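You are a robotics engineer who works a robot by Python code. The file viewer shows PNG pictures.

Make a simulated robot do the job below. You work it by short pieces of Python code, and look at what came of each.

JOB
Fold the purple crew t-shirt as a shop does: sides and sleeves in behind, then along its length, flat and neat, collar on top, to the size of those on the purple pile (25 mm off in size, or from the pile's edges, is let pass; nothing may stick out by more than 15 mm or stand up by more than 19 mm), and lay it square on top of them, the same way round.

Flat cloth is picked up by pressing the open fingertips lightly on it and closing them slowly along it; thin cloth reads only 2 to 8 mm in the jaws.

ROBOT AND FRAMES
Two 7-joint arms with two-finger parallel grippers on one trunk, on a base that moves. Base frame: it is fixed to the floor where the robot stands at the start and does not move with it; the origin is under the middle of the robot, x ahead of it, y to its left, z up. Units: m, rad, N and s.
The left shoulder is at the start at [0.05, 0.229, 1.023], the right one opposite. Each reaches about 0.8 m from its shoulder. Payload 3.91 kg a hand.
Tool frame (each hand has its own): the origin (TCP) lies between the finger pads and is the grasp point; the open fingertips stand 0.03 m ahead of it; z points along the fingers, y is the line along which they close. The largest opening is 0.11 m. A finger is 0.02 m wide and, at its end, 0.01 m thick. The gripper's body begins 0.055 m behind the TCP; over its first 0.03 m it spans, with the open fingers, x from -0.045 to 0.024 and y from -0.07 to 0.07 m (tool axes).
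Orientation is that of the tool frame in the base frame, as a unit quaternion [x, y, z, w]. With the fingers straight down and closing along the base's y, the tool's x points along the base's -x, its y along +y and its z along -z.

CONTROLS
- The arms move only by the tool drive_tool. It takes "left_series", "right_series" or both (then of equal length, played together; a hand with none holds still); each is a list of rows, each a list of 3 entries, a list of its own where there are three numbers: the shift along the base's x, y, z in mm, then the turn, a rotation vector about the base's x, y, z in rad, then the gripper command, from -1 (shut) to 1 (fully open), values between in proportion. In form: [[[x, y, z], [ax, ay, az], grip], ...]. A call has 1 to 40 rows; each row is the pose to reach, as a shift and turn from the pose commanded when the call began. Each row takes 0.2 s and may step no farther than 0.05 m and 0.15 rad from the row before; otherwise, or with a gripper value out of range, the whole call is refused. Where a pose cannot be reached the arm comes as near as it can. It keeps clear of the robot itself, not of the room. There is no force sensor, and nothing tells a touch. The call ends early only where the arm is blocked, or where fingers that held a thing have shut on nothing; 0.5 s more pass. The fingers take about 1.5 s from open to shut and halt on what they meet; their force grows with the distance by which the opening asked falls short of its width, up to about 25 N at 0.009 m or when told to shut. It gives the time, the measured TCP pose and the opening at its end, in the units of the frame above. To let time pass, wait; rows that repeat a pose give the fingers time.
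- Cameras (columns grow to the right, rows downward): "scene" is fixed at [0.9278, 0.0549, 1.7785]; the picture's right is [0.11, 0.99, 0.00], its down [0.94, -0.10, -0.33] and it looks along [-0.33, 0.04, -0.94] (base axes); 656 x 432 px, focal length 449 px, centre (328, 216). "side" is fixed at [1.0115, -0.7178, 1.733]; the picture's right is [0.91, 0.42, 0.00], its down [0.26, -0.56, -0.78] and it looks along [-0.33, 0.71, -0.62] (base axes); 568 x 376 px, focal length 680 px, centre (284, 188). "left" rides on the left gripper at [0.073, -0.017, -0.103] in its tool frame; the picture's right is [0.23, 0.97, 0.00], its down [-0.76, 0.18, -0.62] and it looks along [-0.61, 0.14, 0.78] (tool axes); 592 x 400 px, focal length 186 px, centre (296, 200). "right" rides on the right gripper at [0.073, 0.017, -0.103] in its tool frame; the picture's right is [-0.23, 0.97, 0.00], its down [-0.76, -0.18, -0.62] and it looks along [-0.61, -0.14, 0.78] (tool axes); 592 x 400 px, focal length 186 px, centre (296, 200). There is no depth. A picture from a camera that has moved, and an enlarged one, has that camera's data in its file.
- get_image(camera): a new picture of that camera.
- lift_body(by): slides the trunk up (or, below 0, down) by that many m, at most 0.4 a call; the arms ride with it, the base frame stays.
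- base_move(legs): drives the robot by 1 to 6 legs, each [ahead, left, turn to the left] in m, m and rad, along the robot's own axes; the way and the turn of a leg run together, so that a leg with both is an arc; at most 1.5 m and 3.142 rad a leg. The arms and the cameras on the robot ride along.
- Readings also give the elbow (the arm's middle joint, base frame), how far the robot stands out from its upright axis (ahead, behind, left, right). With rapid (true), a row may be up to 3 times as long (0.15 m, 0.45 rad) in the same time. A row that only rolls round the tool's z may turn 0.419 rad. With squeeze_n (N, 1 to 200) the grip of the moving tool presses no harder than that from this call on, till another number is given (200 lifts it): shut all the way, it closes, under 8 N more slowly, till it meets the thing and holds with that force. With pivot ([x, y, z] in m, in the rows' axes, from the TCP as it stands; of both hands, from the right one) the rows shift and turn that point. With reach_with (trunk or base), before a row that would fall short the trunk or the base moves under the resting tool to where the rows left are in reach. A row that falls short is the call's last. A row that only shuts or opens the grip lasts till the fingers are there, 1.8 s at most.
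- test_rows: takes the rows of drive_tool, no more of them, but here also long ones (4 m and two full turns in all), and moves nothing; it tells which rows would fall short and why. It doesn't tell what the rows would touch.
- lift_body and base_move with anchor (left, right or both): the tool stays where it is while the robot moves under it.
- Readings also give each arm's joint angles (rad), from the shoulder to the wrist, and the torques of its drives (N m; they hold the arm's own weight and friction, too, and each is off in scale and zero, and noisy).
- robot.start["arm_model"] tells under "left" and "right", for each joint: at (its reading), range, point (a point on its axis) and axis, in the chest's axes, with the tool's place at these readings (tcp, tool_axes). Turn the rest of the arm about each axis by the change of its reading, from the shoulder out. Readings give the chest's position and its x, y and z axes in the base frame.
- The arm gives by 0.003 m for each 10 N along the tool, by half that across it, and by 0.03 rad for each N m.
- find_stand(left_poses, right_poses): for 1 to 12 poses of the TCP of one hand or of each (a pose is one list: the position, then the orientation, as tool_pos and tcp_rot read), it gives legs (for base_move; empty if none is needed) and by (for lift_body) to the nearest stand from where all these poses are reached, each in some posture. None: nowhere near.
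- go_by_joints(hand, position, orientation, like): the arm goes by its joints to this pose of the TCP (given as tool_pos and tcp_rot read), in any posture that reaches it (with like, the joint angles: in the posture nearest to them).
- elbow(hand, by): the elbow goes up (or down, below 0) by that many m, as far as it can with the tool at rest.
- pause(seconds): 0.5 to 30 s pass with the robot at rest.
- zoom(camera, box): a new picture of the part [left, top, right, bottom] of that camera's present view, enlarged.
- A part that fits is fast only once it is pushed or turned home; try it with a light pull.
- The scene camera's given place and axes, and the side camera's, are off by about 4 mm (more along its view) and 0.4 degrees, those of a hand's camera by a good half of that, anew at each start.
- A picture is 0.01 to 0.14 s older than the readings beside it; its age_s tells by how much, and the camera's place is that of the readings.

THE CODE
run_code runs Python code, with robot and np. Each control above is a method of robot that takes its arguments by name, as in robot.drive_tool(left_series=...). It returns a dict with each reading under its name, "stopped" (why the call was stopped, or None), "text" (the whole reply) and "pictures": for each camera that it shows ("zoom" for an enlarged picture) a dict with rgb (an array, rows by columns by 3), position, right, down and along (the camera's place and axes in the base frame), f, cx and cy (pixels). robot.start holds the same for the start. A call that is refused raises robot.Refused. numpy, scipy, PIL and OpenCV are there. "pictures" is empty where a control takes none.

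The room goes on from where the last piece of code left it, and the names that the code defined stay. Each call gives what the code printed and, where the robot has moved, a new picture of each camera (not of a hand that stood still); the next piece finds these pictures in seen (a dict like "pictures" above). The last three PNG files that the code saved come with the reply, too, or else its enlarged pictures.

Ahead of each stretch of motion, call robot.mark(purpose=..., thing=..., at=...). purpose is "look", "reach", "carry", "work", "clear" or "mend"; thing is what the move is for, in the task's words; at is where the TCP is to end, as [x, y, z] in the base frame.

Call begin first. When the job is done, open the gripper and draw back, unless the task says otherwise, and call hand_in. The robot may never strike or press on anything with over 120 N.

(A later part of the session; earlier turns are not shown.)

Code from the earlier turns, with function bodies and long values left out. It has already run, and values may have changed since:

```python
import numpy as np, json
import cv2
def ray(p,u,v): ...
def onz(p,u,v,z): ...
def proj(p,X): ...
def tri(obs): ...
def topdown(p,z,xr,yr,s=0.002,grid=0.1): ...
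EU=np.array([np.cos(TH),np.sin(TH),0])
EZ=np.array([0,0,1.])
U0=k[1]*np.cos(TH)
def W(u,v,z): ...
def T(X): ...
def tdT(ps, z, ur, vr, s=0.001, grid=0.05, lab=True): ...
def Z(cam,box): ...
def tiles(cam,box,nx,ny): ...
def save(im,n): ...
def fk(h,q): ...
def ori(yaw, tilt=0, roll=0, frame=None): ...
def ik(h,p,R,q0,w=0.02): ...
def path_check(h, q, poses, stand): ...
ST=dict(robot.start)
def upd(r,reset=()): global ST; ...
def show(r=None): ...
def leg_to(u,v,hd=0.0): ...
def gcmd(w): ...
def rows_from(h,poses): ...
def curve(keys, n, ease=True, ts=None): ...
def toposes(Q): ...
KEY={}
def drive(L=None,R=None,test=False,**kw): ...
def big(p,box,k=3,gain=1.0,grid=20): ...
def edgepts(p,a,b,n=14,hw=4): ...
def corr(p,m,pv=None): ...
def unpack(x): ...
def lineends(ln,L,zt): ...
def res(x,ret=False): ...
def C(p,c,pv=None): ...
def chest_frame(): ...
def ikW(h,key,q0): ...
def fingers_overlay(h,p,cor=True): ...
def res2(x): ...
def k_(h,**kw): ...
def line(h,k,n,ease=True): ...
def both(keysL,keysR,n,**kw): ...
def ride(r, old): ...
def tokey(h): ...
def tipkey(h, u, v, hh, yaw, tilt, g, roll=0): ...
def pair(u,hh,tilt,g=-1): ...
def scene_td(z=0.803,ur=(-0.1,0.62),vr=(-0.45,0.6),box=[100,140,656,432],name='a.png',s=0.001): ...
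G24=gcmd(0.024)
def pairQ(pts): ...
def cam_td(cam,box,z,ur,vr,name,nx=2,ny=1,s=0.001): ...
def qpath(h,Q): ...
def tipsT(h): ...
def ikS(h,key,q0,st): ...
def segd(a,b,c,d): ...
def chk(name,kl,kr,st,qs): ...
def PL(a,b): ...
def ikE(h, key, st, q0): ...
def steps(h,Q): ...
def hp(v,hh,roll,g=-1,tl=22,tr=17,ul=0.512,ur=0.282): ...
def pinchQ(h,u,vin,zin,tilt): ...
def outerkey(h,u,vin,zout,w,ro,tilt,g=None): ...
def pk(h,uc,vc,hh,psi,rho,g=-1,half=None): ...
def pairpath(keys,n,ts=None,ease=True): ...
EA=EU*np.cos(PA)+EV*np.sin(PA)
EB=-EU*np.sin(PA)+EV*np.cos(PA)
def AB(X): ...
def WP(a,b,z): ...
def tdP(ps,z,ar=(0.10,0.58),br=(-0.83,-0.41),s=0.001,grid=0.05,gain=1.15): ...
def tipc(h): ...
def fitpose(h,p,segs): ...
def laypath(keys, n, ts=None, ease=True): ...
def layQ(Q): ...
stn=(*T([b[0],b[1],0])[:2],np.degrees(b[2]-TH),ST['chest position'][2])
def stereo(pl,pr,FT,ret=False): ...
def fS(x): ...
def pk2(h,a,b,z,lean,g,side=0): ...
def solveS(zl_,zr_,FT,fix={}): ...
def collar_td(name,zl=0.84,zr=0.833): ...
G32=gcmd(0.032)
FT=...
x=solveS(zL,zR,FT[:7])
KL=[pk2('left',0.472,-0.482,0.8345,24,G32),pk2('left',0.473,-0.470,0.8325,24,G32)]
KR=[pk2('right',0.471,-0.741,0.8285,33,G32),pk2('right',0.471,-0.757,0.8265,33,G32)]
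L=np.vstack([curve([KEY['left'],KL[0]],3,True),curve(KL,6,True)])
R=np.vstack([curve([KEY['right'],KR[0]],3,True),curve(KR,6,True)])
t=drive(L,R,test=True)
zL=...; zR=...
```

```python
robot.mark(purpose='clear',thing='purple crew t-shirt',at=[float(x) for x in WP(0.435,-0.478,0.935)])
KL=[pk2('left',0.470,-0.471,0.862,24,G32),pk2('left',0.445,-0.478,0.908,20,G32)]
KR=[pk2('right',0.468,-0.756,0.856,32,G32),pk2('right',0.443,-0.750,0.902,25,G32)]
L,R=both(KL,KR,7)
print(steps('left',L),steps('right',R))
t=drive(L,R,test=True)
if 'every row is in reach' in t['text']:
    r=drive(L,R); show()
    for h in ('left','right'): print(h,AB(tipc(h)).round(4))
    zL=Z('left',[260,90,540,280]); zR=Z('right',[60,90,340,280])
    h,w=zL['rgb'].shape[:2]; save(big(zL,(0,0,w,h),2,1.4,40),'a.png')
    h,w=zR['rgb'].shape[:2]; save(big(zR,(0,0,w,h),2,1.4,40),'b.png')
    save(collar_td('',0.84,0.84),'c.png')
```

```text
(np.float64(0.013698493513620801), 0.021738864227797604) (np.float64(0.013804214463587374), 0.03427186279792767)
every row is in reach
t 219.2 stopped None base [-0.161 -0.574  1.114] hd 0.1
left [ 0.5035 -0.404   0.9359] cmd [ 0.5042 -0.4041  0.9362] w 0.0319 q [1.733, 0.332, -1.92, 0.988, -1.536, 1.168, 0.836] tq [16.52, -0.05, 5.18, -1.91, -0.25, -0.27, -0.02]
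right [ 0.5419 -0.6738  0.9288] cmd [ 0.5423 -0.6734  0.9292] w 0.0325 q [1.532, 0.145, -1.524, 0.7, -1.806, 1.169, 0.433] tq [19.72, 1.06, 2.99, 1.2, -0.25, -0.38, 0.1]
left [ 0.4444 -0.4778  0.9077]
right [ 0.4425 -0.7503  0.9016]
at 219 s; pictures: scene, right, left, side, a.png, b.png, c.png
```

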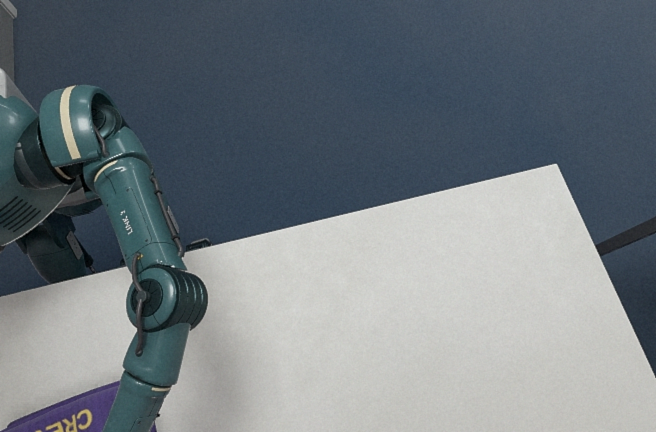

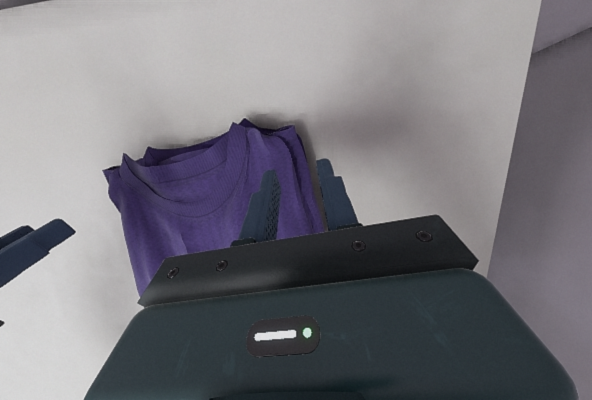

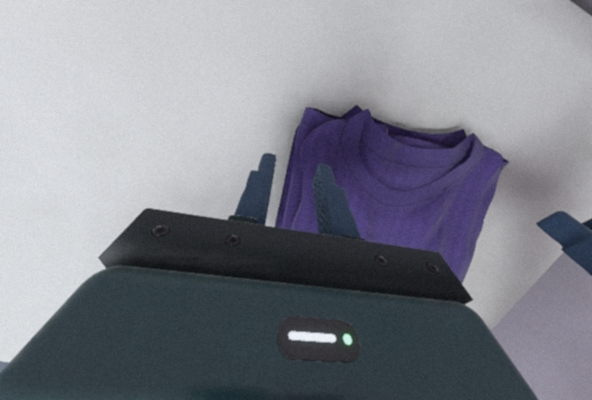

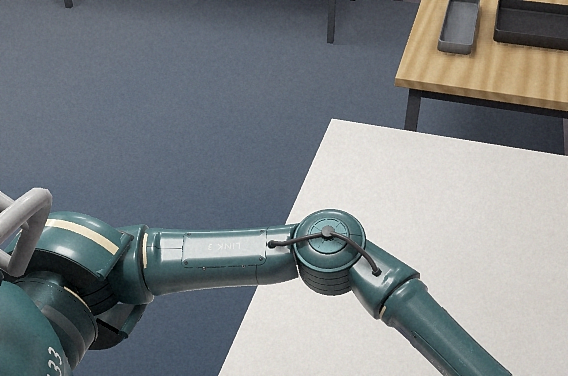

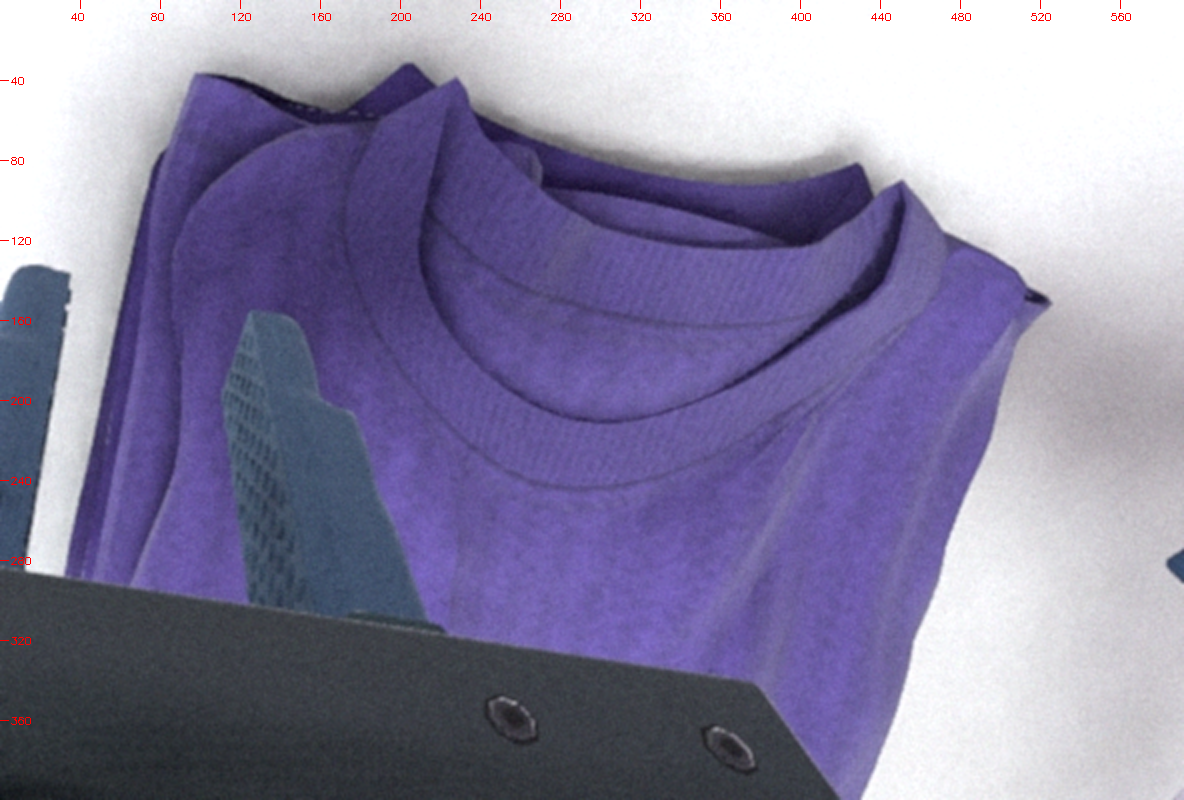

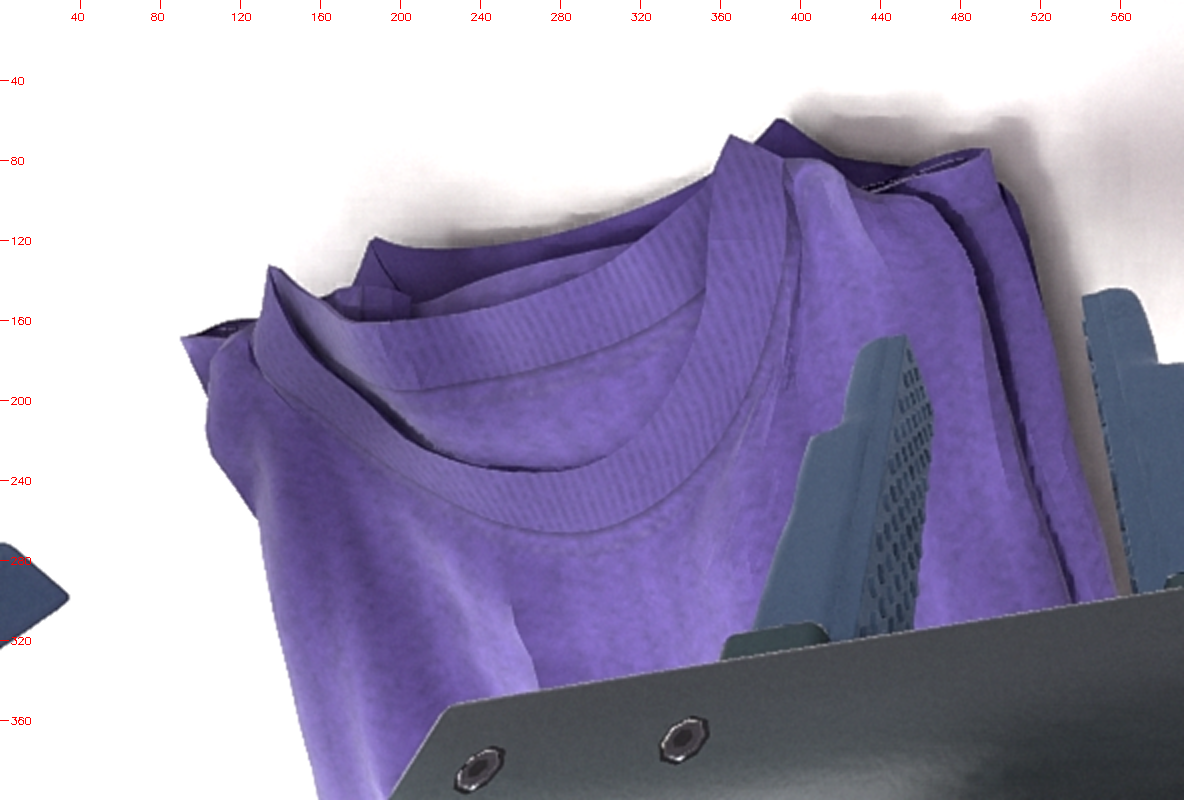

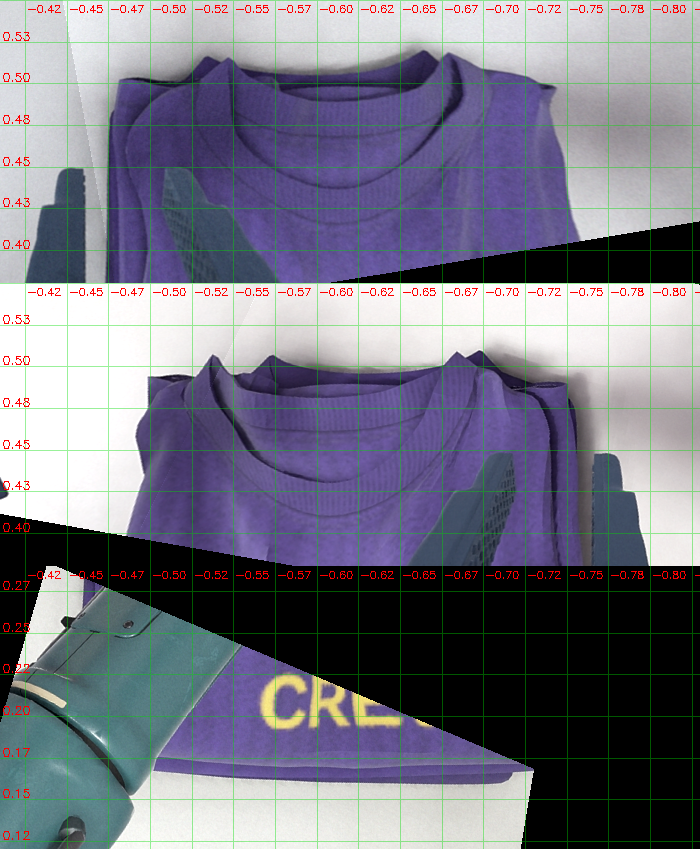

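```python
FT=[('pileTipL',(187,119),(205,31.5)),('pileTipR',(390,59),(429,82.5)),('hemL',(90,168.5),(97,37.5)),('hemR',(494,74),(525,152)),('myTipL',(135,132.5),(228,38.5)),('myTipR',(365,67),(451,90)),('seamR',(391,79),(472,116)),('seamL',(128,162),(187,60))]
x=solveS(zL,zR,FT)
xs=x.copy()
def sweep(pa,pb,ar,br,zs,s=0.001,win=15,hp_s=4):
    A,B=np.meshgrid(np.arange(ar[1],ar[0],-s),np.arange(br[1],br[0],-s),indexing='ij')
    def samp(ps,z):
        Wd=A[...,None]*EA+B[...,None]*EB+U0*EU+z*EZ; out=np.zeros(A.shape,np.float32); ok0=np.zeros(A.shape,bool)
        for p in ps:
            if 'g' not in p:
                rgb=p['rgb'].astype(np.float32); p['g']=np.log(rgb.sum(2)+10)
                p['m']=((rgb[...,2]>rgb[...,1]*1.25)&(rgb[...,0]>rgb[...,1]*1.05))|((rgb[...,0]>rgb[...,2]*1.15))
            uv=proj(p,Wd).astype(np.float32); h,wd=p['g'].shape
            ok=(uv[...,0]>1)&(uv[...,0]<wd-1)&(uv[...,1]>1)&(uv[...,1]<h-1)
            v=cv2.remap(p['g'],uv[...,0]-0.5,uv[...,1]-0.5,cv2.INTER_LINEAR); m=cv2.remap(p['m'].astype(np.float32),uv[...,0]-0.5,uv[...,1]-0.5,cv2.INTER_LINEAR)>0.5
            out[ok]=v[ok]; ok0[ok]=m[ok]
        w=ok0.astype(np.float32)
        lo=cv2.GaussianBlur(out*w,(0,0),hp_s)/(cv2.GaussianBlur(w,(0,0),hp_s)+1e-4)
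        hi=cv2.GaussianBlur(out*w,(0,0),0.8)/(cv2.GaussianBlur(w,(0,0),0.8)+1e-4)
        d=np.clip(hi-lo,-0.06,0.06)*w
        return d,w
    S=[]
    for z in zs:
        a,wa=samp(pa,z); b,wb=samp(pb,z); w=wa*wb
        f=lambda x: cv2.GaussianBlur(x*w,(0,0),win/2.5)
        n=f(a*b)/np.sqrt(f(a*a)*f(b*b)+1e-12); n[f(np.ones_like(a))<0.5]=-1
        S.append(n)
    return np.array(S),A,B
def hmap(S,zs,thr=0.35,lo=0.82,hi=0.88,k=2):
    i=S.argmax(0); z=np.array(zs)[i]; c=S.max(0)
    im=cv2.applyColorMap(np.clip((z-lo)/(hi-lo)*255,0,255).astype(np.uint8),cv2.COLORMAP_TURBO)[...,::-1].copy(); im[c<thr]=0
    im=cv2.resize(im,None,fx=k,fy=k,interpolation=cv2.INTER_NEAREST)
    for r in range(10,z.shape[0],20):
        for cc in range(10,z.shape[1],20):
            if c[r,cc]>thr: cv2.putText(im,'%d'%round((z[r,cc]-0.8)*1000),(cc*k-8,r*k+4),0,0.38,(255,255,255) if z[r,cc]<0.835 or z[r,cc]>0.87 else (0,0,0),1)
    return im,z,c
tl=[C(p,'left',xs[:6]) for p in tiles('left',[260,90,540,310],2,2)]; tr=[C(p,'right',xs[6:]) for p in tiles('right',[80,100,340,310],2,2)]
zs=np.arange(0.81,0.885,0.001)
S,A_,B_=sweep(tl,tr,(0.30,0.54),(-0.78,-0.46),zs,win=18)
im,z_,c_=hmap(S,zs); save(im,'a.png')
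views=[(tl,tr)]
```

```text
cost 3.4 [-2.8 -0.6 -1.5  2.8  0.6  1.5]
pileTipL     [ 0.5191 -0.5434  0.8086] 0.2
pileTipR     [ 0.5216 -0.6889  0.8113] 0.7
hemL         [ 0.5004 -0.4816  0.8278] 1.1
hemR         [ 0.4944 -0.7495  0.8328] 1.3
myTipL       [ 0.5103 -0.5426  0.8464] 0.1
myTipR       [ 0.5151 -0.6813  0.8349] 0.7
seamR        [ 0.5044 -0.6955  0.8402] 0.0
seamL        [ 0.4969 -0.5265  0.8429] 0.8
at 219 s; pictures: a.png
```

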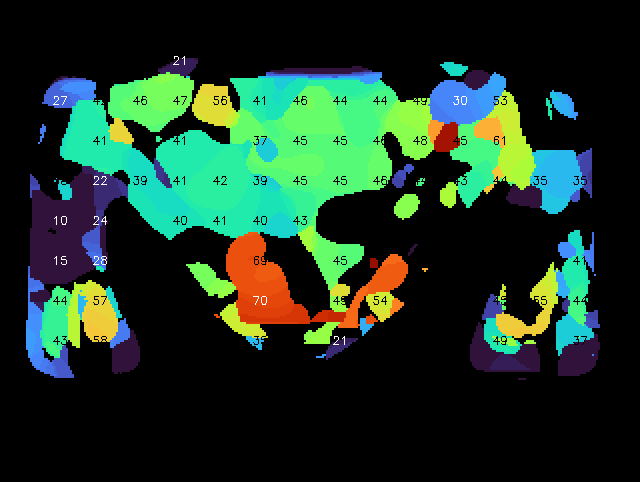

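```python
print(stn)
print({k:v for k,v in ST.items() if 'elbow' in k or 'stands' in k or 'out' in k})
for h in ('left','right'): print(h, T(ST[[k for k in ST if 'elbow' in k and h in k][0]]).round(3))
qs={h:np.array(ST[h+'_joint angles']) for h in ('left','right')}
try:
    for a,z,ll,lr in ((0.38,0.92,15,18),(0.30,0.93,10,10),(0.22,0.93,6,6),(0.15,0.94,3,3),(0.08,0.96,0,0)):
        kl=pk2('left',a,-0.50,z,ll,G32); kr=pk2('right',a,-0.735,z-0.006,lr,G32)
        out=chk('a%.2f'%a,kl,kr,stn,qs); 
except Exception as e: print(e)
```

```text
(np.float64(-0.16082455704087384), np.float64(-0.5740788691078818), np.float64(0.1413950541407376), 1.1144)
{'left_elbow': [0.8131, -0.15, 1.156], 'right_elbow': [0.9051, -0.7089, 1.103], "left joints allow a turn about the tool's z of": [3.84, -2.094], "right joints allow a turn about the tool's z of": [2.618, -3.316], 'stands out': [0.75, 0.3, 0.38, 0.32]}
left [ 0.184 -0.261  1.156]
right [ 0.198 -0.827  1.103]
0
at 219 s; pictures: none, as the robot has not moved
```

```python
qs=[np.array(ST[h+'_joint angles']) for h in ('left','right')]
for a,z,ll,lr in ((0.38,0.92,15,18),(0.30,0.93,10,10),(0.22,0.93,6,6),(0.15,0.94,3,3),(0.08,0.96,0,0)):
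    kl=pk2('left',a,-0.49,z,ll,G32); kr=pk2('right',a,-0.745,z-0.006,lr,G32)
    chk('a%.2f'%a,kl,kr,stn,qs)
KL=[pk2('left',0.38,-0.487,0.92,15,G32),pk2('left',0.30,-0.50,0.925,10,G32)]
KR=[pk2('right',0.38,-0.745,0.914,18,G32),pk2('right',0.30,-0.735,0.919,10,G32)]
L,R=both(KL,KR,8)
print(steps('left',L),steps('right',R))
t=drive(L,R,test=True)
```

```text
a0.38      L 0.000 [ 1.81  0.41 -1.92  1.27 -1.5   1.25  1.  ]  R 0.000 [ 1.57  0.31 -1.54  1.05 -1.77  1.34  0.61]  arms 0.255 elbz 1.18 1.11
a0.30      L 0.000 [ 1.89  0.52 -1.92  1.58 -1.46  1.32  1.18]  R 0.000 [ 1.6   0.46 -1.53  1.37 -1.67  1.5   0.76]  arms 0.255 elbz 1.20 1.12
a0.22      L 0.000 [ 1.94  0.59 -1.91  1.85 -1.42  1.34  1.36]  R 0.000 [ 1.61  0.6  -1.53  1.7  -1.62  1.57  0.94]  arms 0.255 elbz 1.20 1.12
a0.15      L 0.000 [ 1.99  0.62 -1.88  2.06 -1.35  1.36  1.52]  R 0.000 [ 1.63  0.71 -1.51  1.95 -1.54  1.62  1.08]  arms 0.255 elbz 1.22 1.13
a0.08      L 0.000 [ 2.06  0.63 -1.82  2.24 -1.23  1.37  1.68]  R 0.000 [ 1.68  0.8  -1.47  2.17 -1.41  1.67  1.22]  arms 0.255 elbz 1.23 1.14
(np.float64(0.02119288278191855), 0.026426410824387844) (np.float64(0.020431894599549583), 0.03924665430564732)
every row is in reach
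at 219 s; pictures: scene, side
```

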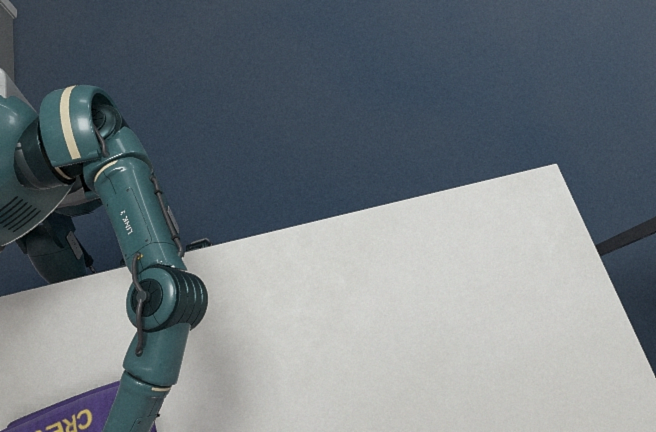

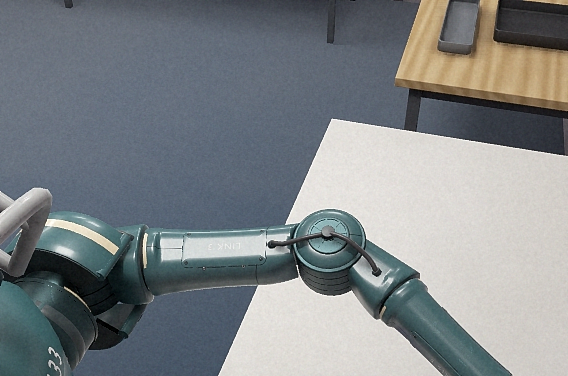

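```python
robot.mark(purpose='clear',thing='purple crew t-shirt',at=[float(x) for x in WP(0.295,-0.50,0.955)])
r=drive(L,R); show()
for h in ('left','right'): print(h,AB(tipc(h)).round(4))
tl=[C(p,'left',xs[:6]) for p in tiles('left',[230,10,560,310],2,2)]; tr=[C(p,'right',xs[6:]) for p in tiles('right',[40,10,370,310],2,2)]
views.append((tl,tr))
a=tdP(tl,0.848,ar=(0.14,0.56),br=(-0.80,-0.43),s=0.0007); b=tdP(tr,0.848,ar=(0.14,0.56),br=(-0.80,-0.43),s=0.0007)
save(np.hstack([a,b]),'b.png')
S,A_,B_=sweep(tl,tr,(0.14,0.54),(-0.78,-0.46),zs,win=18)
im,z_,c_=hmap(S,zs); save(im,'a.png')
```

```text
t 221.3 stopped None base [-0.161 -0.574  1.114] hd 0.1
left [ 0.3685 -0.448   0.9541] cmd [ 0.3694 -0.4477  0.9545] w 0.0319 q [1.859, 0.492, -1.894, 1.557, -1.473, 1.328, 1.19] tq [14.54, -0.39, 6.18, -2.03, -0.1, -0.04, -0.08]
right [ 0.4058 -0.6803  0.9484] cmd [ 0.4061 -0.6798  0.9485] w 0.0325 q [1.581, 0.433, -1.518, 1.361, -1.695, 1.501, 0.775] tq [17.91, 0.41, 4.49, -0.14, -0.03, -0.02, 0.06]
left [ 0.299  -0.5001  0.9245]
right [ 0.2997 -0.7354  0.9189]
at 221 s; pictures: scene, right, left, side, b.png, a.png
```

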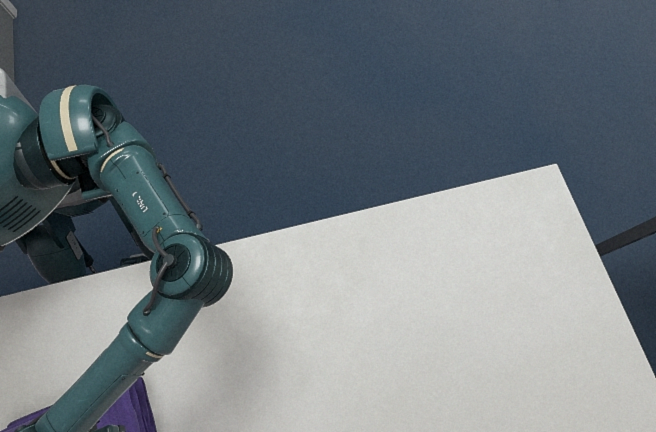

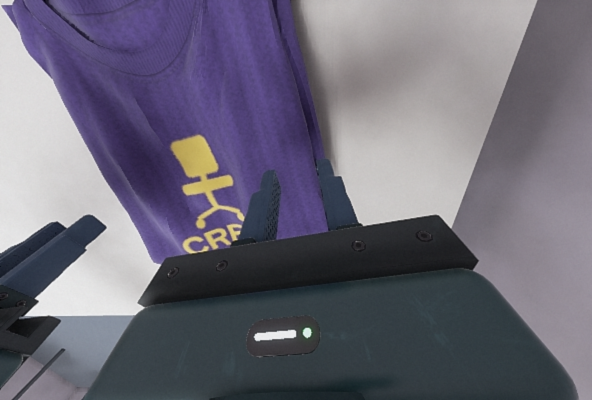

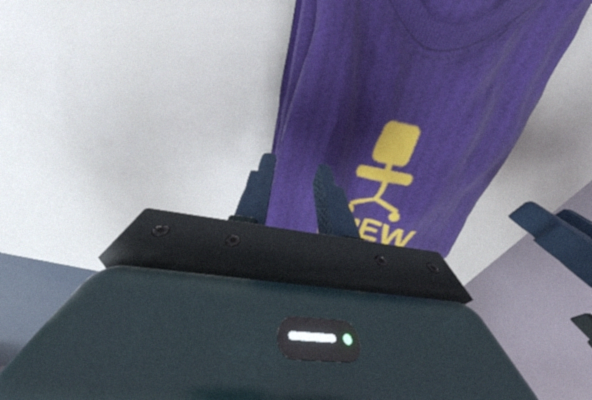

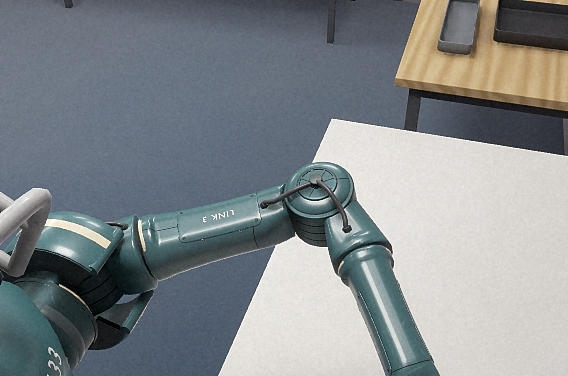

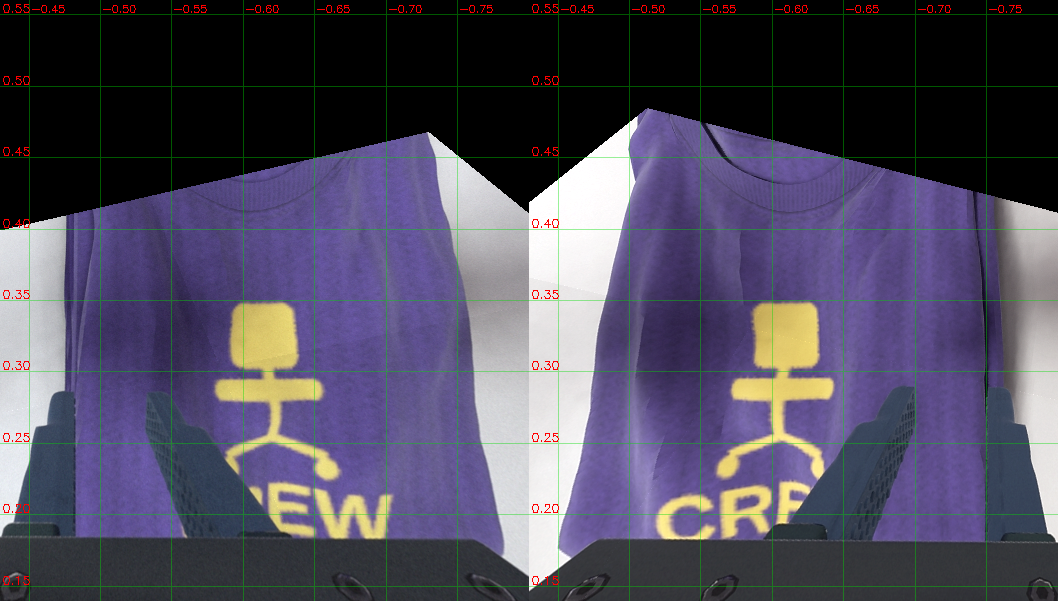

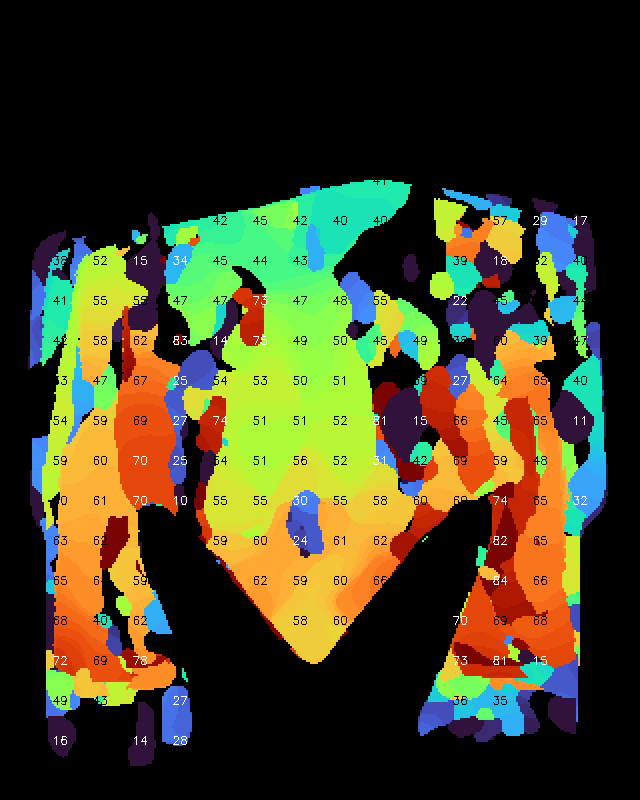

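```python
tl=[C(p,'left',xs[:6]) for p in tiles('left',[260,0,592,260],3,4)]; tr=[C(p,'right',xs[6:]) for p in tiles('right',[0,0,340,270],3,4)]
views[-1]=(tl,tr)
def rect(ps,A,B,Zs):
    Wd=A[...,None]*EA+B[...,None]*EB+U0*EU+np.asarray(Zs)[...,None]*EZ; out=np.zeros(A.shape,np.float32); ok0=np.zeros(A.shape,bool)
    for p in ps:
        if 'g2' not in p:
            rgb=cv2.GaussianBlur(p['rgb'].astype(np.float32),(0,0),max(0.6,p['f']/186*0.35)); p['g2']=np.log(rgb.sum(2)+10)
            p['m2']=(((rgb[...,2]>rgb[...,1]*1.25)&(rgb[...,0]>rgb[...,1]*1.05))|((rgb[...,0]>rgb[...,2]*1.15))).astype(np.float32)
        uv=proj(p,Wd).astype(np.float32); h,wd=p['g2'].shape
        ok=(uv[...,0]>2)&(uv[...,0]<wd-2)&(uv[...,1]>2)&(uv[...,1]<h-2)
        if not ok.any(): continue
        v=cv2.remap(p['g2'],uv[...,0]-0.5,uv[...,1]-0.5,cv2.INTER_LINEAR); m=cv2.remap(p['m2'],uv[...,0]-0.5,uv[...,1]-0.5,cv2.INTER_LINEAR)>0.9
        ov=ok&ok0&m
        if ov.sum()>50: v=v+np.median(out[ov]-v[ov])
        out[ok]=v[ok]; ok0[ok]=m[ok]
    w=ok0.astype(np.float32)
    lo=cv2.GaussianBlur(out*w,(0,0),3)/(cv2.GaussianBlur(w,(0,0),3)+1e-4)
    d=(out-lo)*w
    sd=np.sqrt(cv2.GaussianBlur(d*d,(0,0),3)/(cv2.GaussianBlur(w,(0,0),3)+1e-4))+0.004
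    return d/sd,w
def costvol(vs,pairs,A,B,Z0,dzs,sg=4):
    out=[]
    for dz in dzs:
        R_=[rect(v,A,B,Z0+dz) for v in vs]; num=0; den=0
        for i,j in pairs:
            (a,wa),(b,wb)=R_[i],R_[j]; w=wa*wb; f=lambda x: cv2.GaussianBlur(x*w,(0,0),sg)
            n=f(a*b)/np.sqrt(f(a*a)*f(b*b)+1e-9); ww=np.clip((f(np.ones_like(a))-0.3)/0.5,0,1)
            num=num+n*ww; den=den+ww
        out.append(num/np.sqrt(np.maximum(den,1)))
    return np.array(out,np.float32)
def sgm(S,P1=0.06,P2=1.5):
    Cc=-S.transpose(1,2,0); D=Cc.shape[2]; tot=np.zeros_like(Cc)
    def run(Cx):
        Lx=np.zeros_like(Cx); Lx[0]=Cx[0]
        for i in range(1,Cx.shape[0]):
            p=Lx[i-1]; m=p.min(1,keepdims=True); q=p.copy()
            for k in (1,2,3):
                q[:,k:]=np.minimum(q[:,k:],p[:,:-k]+P1*k*k**0.5); q[:,:-k]=np.minimum(q[:,:-k],p[:,k:]+P1*k*k**0.5)
            Lx[i]=Cx[i]+np.minimum(q,m+P2*4)-m
        return Lx
    tot+=run(Cc)+run(Cc[::-1])[::-1]; Ct=Cc.transpose(1,0,2); tot+=(run(Ct)+run(Ct[::-1])[::-1]).transpose(1,0,2)
    return tot.argmin(2)
def hshow(z,c,A,B,thr=0.15,lo=0.82,hi=0.88,k=2):
    im=cv2.applyColorMap(np.clip((z-lo)/(hi-lo)*255,0,255).astype(np.uint8),cv2.COLORMAP_TURBO)[...,::-1].copy(); im[c<thr]//=4
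    im=cv2.resize(im,None,fx=k,fy=k,interpolation=cv2.INTER_NEAREST)
    for r in range(10,z.shape[0],20):
        cv2.putText(im,'%.2f'%A[r,0],(0,r*k+4),0,0.33,(255,255,255),1)
        for cc in range(30,z.shape[1],15):
            if c[r,cc]>thr: cv2.putText(im,'%d'%round((z[r,cc]-0.8)*1000),(cc*k-8,r*k+4),0,0.38,(255,255,255) if z[r,cc]<0.83 or z[r,cc]>0.872 else (0,0,0),1)
    for cc in range(30,z.shape[1],30): cv2.putText(im,'%.2f'%B[0,cc],(cc*k-18,10),0,0.33,(255,255,255),1)
    return im
A_,B_=np.meshgrid(np.arange(0.54,0.14,-0.001),np.arange(-0.46,-0.78,-0.001),indexing='ij')
import time; t0=time.time()
vs=[views[1][0],views[1][1],views[0][0],views[0][1]]
dzs=np.arange(0.825,0.882,0.001)
S=costvol(vs,[(0,1),(0,2),(1,3),(0,3),(1,2),(2,3)],A_,B_,np.zeros_like(A_),dzs)
i=sgm(S); z1=dzs[i]; c1=cv2.GaussianBlur(np.take_along_axis(S,i[None],0)[0],(0,0),3)
print(time.time()-t0)
save(hshow(z1,c1,A_,B_),'a.png')
```

```text
9.514240503311157
at 221 s; pictures: a.png
```

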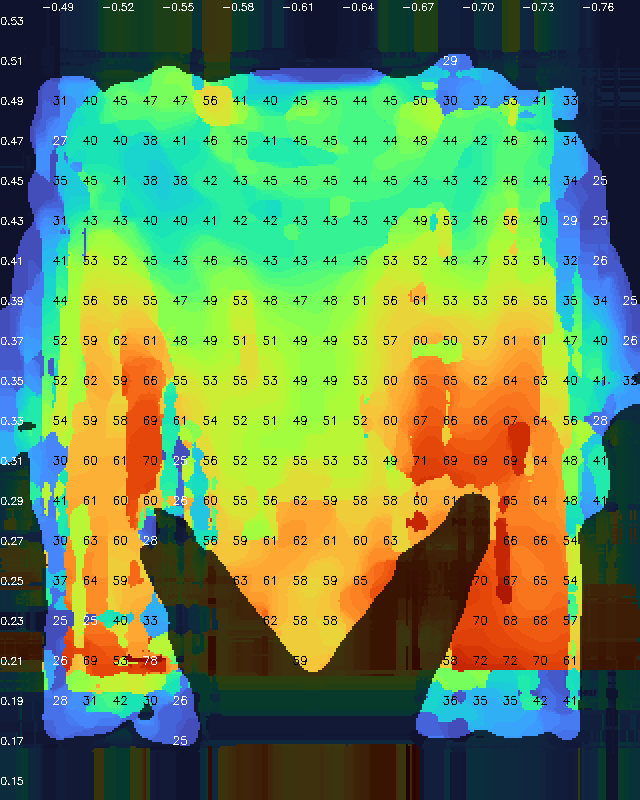

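```python
robot.mark(purpose='work',thing='purple crew t-shirt',at=[float(x) for x in WP(0.31,-0.52,0.884)])
KL=[pk2('left',0.313,-0.518,0.892,6,G24),pk2('left',0.315,-0.520,0.854,5,G24)]
KR=[pk2('right',0.313,-0.700,0.886,6,G32),pk2('right',0.315,-0.696,0.847,5,G32)]
L,R=both(KL,KR,9)
print(steps('left',L),steps('right',R))
chk('p',KL[-1],KR[-1],stn,[np.array(ST[h+'_joint angles']) for h in ('left','right')])
t=drive(L,R,test=True)
if 'every row is in reach' in t['text']:
    r=drive(L,R); show()
    for h in ('left','right'): print(h,AB(tipc(h)).round(4))
```

```text
(np.float64(0.009790847732420999), 0.017517944398089336) (np.float64(0.011540517123191048), 0.01628333438998629)
p          L 0.000 [ 1.7   0.38 -1.92  1.35 -1.46  1.27  1.1 ]  R 0.000 [ 1.47  0.25 -1.56  1.12 -1.71  1.45  0.72]  arms 0.176 elbz 1.15 1.08
every row is in reach
t 223.8 stopped None base [-0.161 -0.574  1.115] hd 0.1
left [ 0.3887 -0.4648  0.8839] cmd [ 0.3899 -0.4647  0.8839] w 0.0229 q [1.71, 0.374, -1.93, 1.346, -1.449, 1.258, 1.101] tq [14.75, 0.63, 5.56, -1.29, -0.14, -0.04, -0.05]
right [ 0.4167 -0.6386  0.8768] cmd [ 0.4174 -0.6386  0.8769] w 0.0322 q [1.473, 0.248, -1.566, 1.121, -1.709, 1.442, 0.723] tq [17.09, 0.37, 4.07, 0.67, -0.14, -0.08, 0.12]
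left [ 0.3138 -0.52    0.854 ]
right [ 0.3144 -0.696   0.8469]
at 224 s; pictures: scene, right, left, side
```

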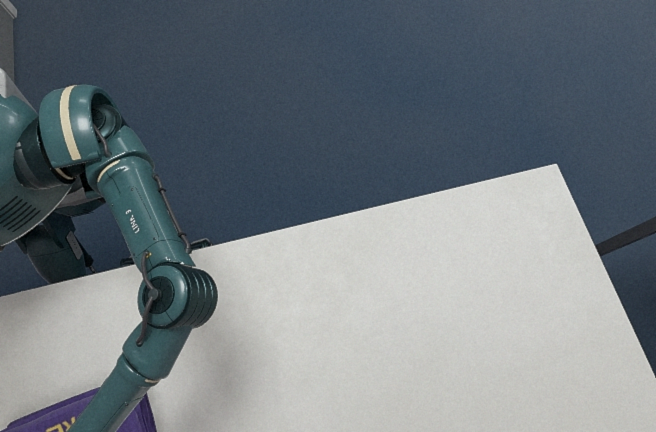

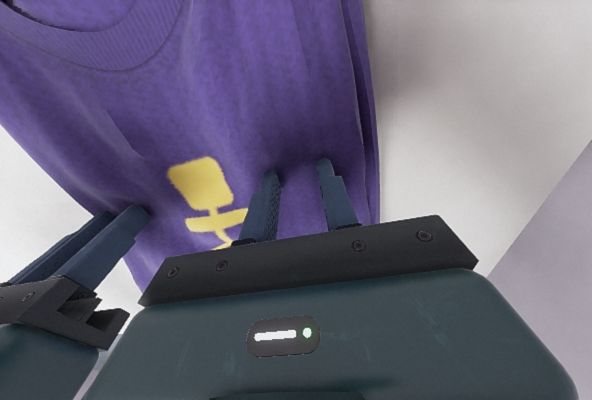

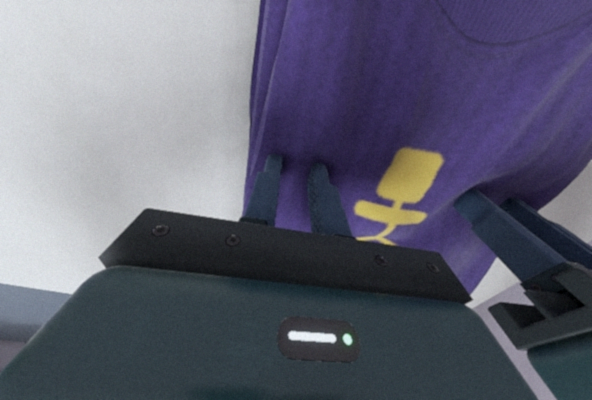

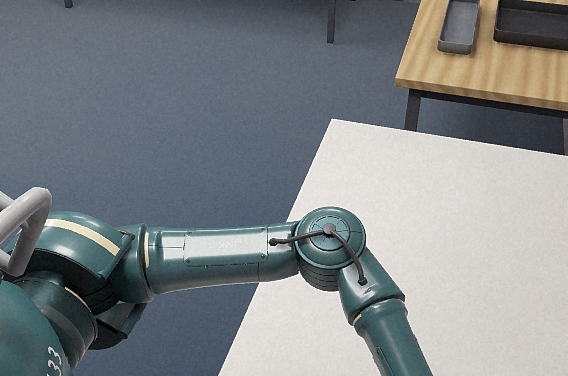

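```python
KL=[pk2('left',0.315,-0.520,0.846,5,G24)]
KR=[pk2('right',0.315,-0.696,0.839,5,G32)]
L,R=both(KL,KR,3)
r=drive(L,R); show()
for h in ('left','right'): print(h,AB(tipc(h)).round(4))
```

```text
t 226.7 stopped None base [-0.161 -0.574  1.115] hd 0.1
left [ 0.3891 -0.4645  0.8759] cmd [ 0.3899 -0.4647  0.8759] w 0.0229 q [1.695, 0.372, -1.936, 1.34, -1.457, 1.246, 1.101] tq [14.53, 0.52, 5.34, -0.87, -0.19, -0.08, 0.02]
right [ 0.4168 -0.639   0.8689] cmd [ 0.4174 -0.6386  0.8689] w 0.0322 q [1.461, 0.246, -1.571, 1.112, -1.716, 1.429, 0.719] tq [16.62, 0.06, 3.3, 0.56, -0.15, -0.07, 0.04]
left [ 0.3142 -0.5197  0.846 ]
right [ 0.3145 -0.6963  0.839 ]
at 227 s; pictures: scene, right, left, side
```

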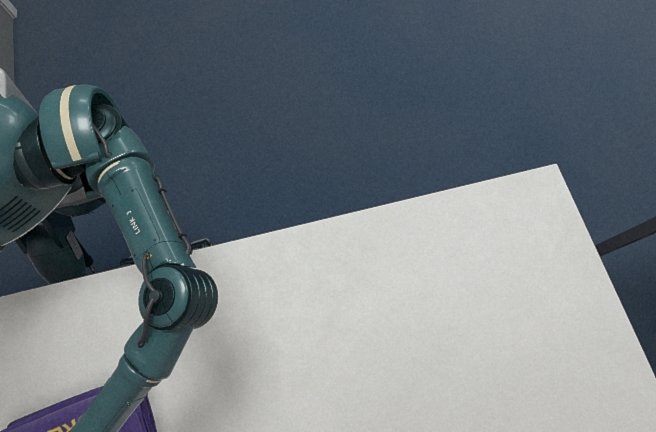

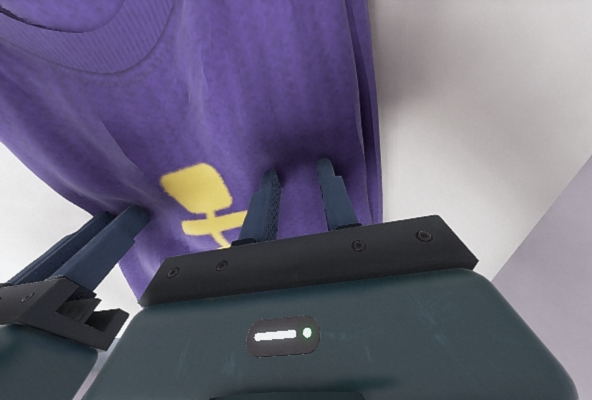

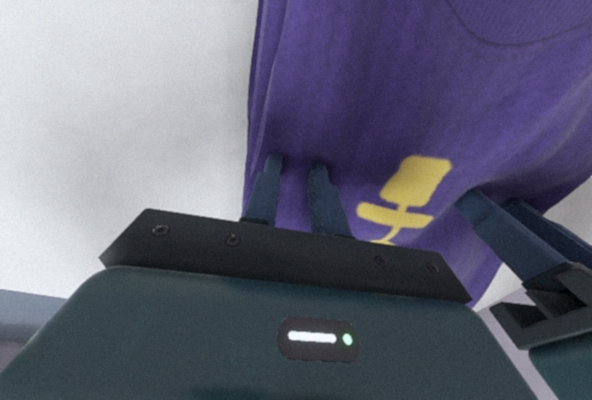

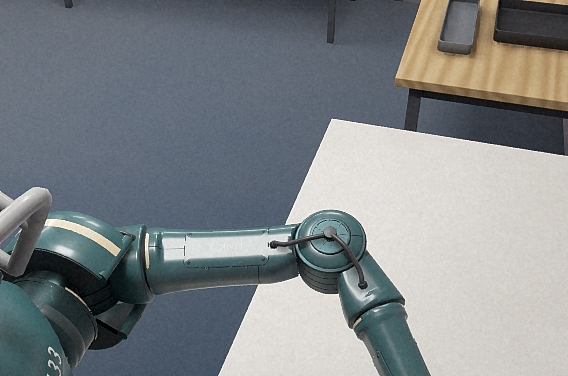

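```python
robot.mark(purpose='work',thing='purple crew t-shirt',at=[float(x) for x in WP(0.215,-0.51,0.95)])
k1=pk2('left',0.315,-0.520,0.842,5,G24); k2=pk2('right',0.315,-0.696,0.835,5,G32)
KL=[pk2('left',0.313,-0.520,0.888,6,G24),pk2('left',0.275,-0.512,0.915,10,G32),pk2('left',0.215,-0.505,0.922,14,G32)]
KR=[pk2('right',0.313,-0.697,0.882,6,G32),pk2('right',0.275,-0.715,0.909,10,G32),pk2('right',0.215,-0.730,0.916,14,G32)]
L=np.vstack([curve([KEY['left'],k1],2),curve([k1]+KL,11)]); R=np.vstack([curve([KEY['right'],k2],2),curve([k2]+KR,11)])
print(steps('left',L),steps('right',R))
chk('p',KL[-1],KR[-1],stn,[np.array(ST[h+'_joint angles']) for h in ('left','right')])
t=drive(L,R,test=True)
if 'every row is in reach' in t['text']:
    r=drive(L,R); show()
    for h in ('left','right'): print(h,AB(tipc(h)).round(4))
    tl=[C(p,'left',xs[:6]) for p in tiles('left',[240,0,592,270],3,4)]; tr=[C(p,'right',xs[6:]) for p in tiles('right',[0,0,350,280],3,4)]
    views.append((tl,tr))
    A_,B_=np.meshgrid(np.arange(0.54,0.14,-0.001),np.arange(-0.46,-0.78,-0.001),indexing='ij')
    dzs=np.arange(0.825,0.886,0.001)
    S=costvol([tl,tr],[(0,1)],A_,B_,np.zeros_like(A_),dzs)
    i=sgm(S); z2=dzs[i]; c2=cv2.GaussianBlur(np.take_along_axis(S,i[None],0)[0],(0,0),3)
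    save(hshow(z2,c2,A_,B_),'a.png')
    a=tdP(tl,0.86,ar=(0.12,0.50),br=(-0.80,-0.43),s=0.0007); b=tdP(tr,0.86,ar=(0.12,0.50),br=(-0.80,-0.43),s=0.0007)
    save(np.hstack([a,b]),'b.png')
```

```text
(np.float64(0.020040883469827776), 0.028762827100633544) (np.float64(0.020833050450079847), 0.02817332681940467)
p          L 0.000 [ 1.92  0.56 -1.91  1.96 -1.6   1.32  1.54]  R 0.000 [ 1.56  0.63 -1.51  1.85 -1.78  1.51  1.06]  arms 0.225 elbz 1.20 1.11
every row is in reach
t 230.0 stopped None base [-0.161 -0.574  1.114] hd 0.1
left [ 0.2837 -0.4658  0.95  ] cmd [ 0.2842 -0.4663  0.9511] w 0.0319 q [1.943, 0.557, -1.932, 1.957, -1.583, 1.292, 1.536] tq [12.22, -0.55, 6.09, -1.84, -0.17, 0.03, -0.07]
right [ 0.319  -0.6884  0.9445] cmd [ 0.3194 -0.6885  0.9451] w 0.0325 q [1.59, 0.634, -1.546, 1.845, -1.759, 1.484, 1.063] tq [14.98, 0.43, 4.98, 0.02, -0.18, 0.0, 0.01]
left [ 0.2145 -0.5046  0.9209]
right [ 0.2146 -0.7299  0.9154]
at 230 s; pictures: scene, right, left, side, a.png, b.png
```

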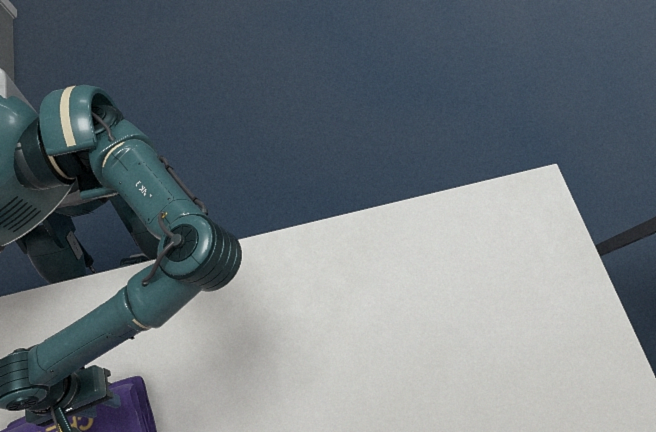

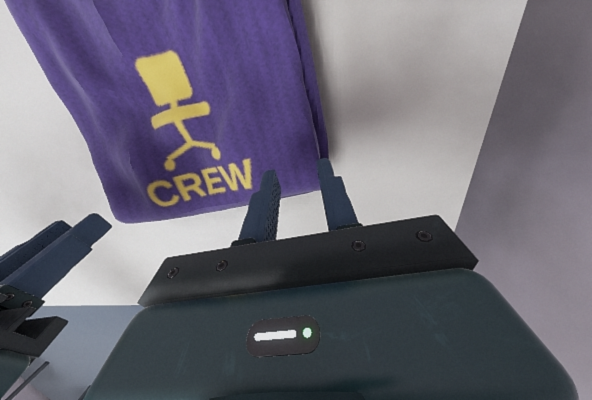

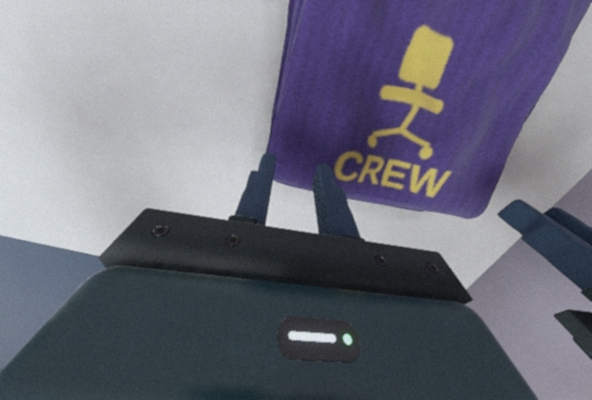

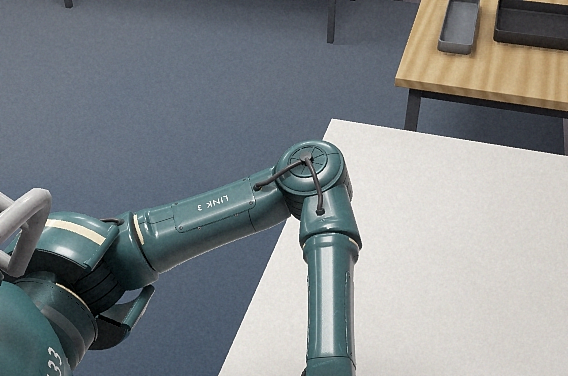

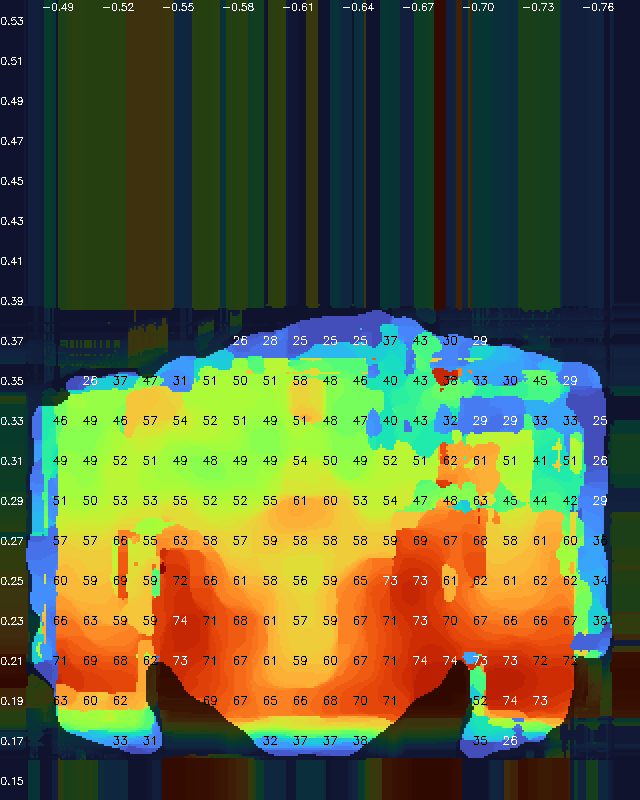

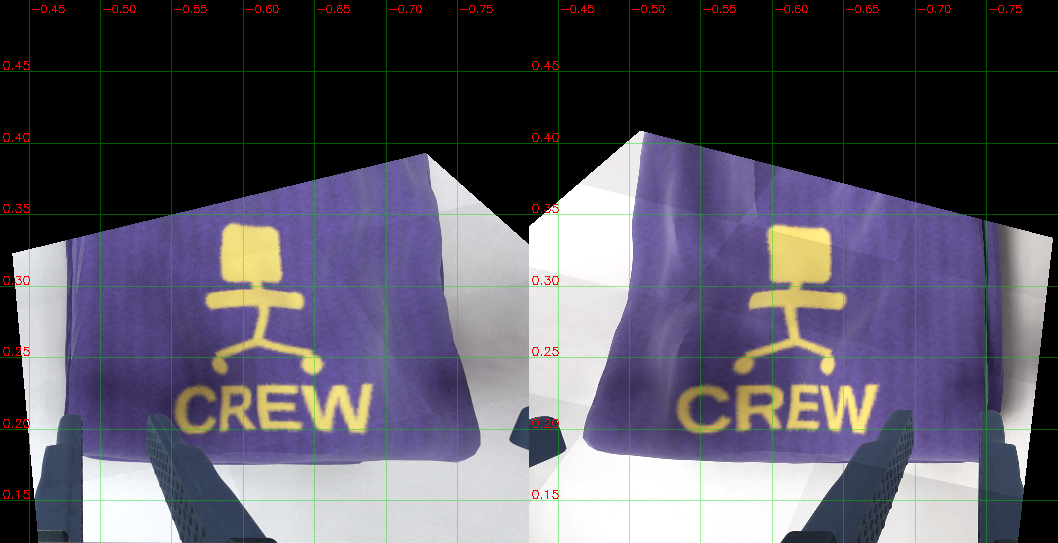

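```python
robot.mark(purpose='work',thing='purple crew t-shirt',at=[float(x) for x in WP(0.243,-0.528,0.876)])
GL,GR=gcmd(0.048),gcmd(0.052)
KL=[pk2('left',0.242,-0.526,0.895,6,GL),pk2('left',0.245,-0.528,0.868,4,GL),pk2('left',0.245,-0.528,0.845,4,GL)]
KR=[pk2('right',0.242,-0.706,0.889,6,GR),pk2('right',0.245,-0.704,0.861,4,GR),pk2('right',0.245,-0.704,0.838,4,GR)]
L,R=both(KL,KR,11)
print(steps('left',L),steps('right',R))
chk('p',KL[-1],KR[-1],stn,[np.array(ST[h+'_joint angles']) for h in ('left','right')])
t=drive(L,R,test=True)
if 'every row is in reach' in t['text']:
    r=drive(L,R); show()
    for h in ('left','right'): print(h,AB(tipc(h)).round(4))
```

```text
(np.float64(0.010814126623457055), 0.029470969205742686) (np.float64(0.011003522558618948), 0.029582171441858766)
p          L 0.000 [ 1.74  0.43 -1.95  1.64 -1.51  1.24  1.33]  R 0.000 [ 1.46  0.43 -1.6   1.5  -1.72  1.45  0.93]  arms 0.176 elbz 1.15 1.08
every row is in reach
t 233.1 stopped None base [-0.161 -0.574  1.115] hd 0.1
left [ 0.3217 -0.484   0.8746] cmd [ 0.3225 -0.4835  0.8749] w 0.0467 q [1.744, 0.421, -1.963, 1.627, -1.492, 1.23, 1.333] tq [13.06, -0.17, 5.51, -1.01, -0.01, 0.1, -0.06]
right [ 0.3493 -0.6572  0.8682] cmd [ 0.35   -0.6573  0.8679] w 0.0493 q [1.464, 0.429, -1.599, 1.494, -1.714, 1.449, 0.918] tq [16.19, 0.87, 4.51, 0.76, -0.04, 0.12, 0.11]
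left [ 0.2441 -0.5283  0.8447]
right [ 0.2442 -0.7037  0.8383]
at 233 s; pictures: scene, right, left, side
```

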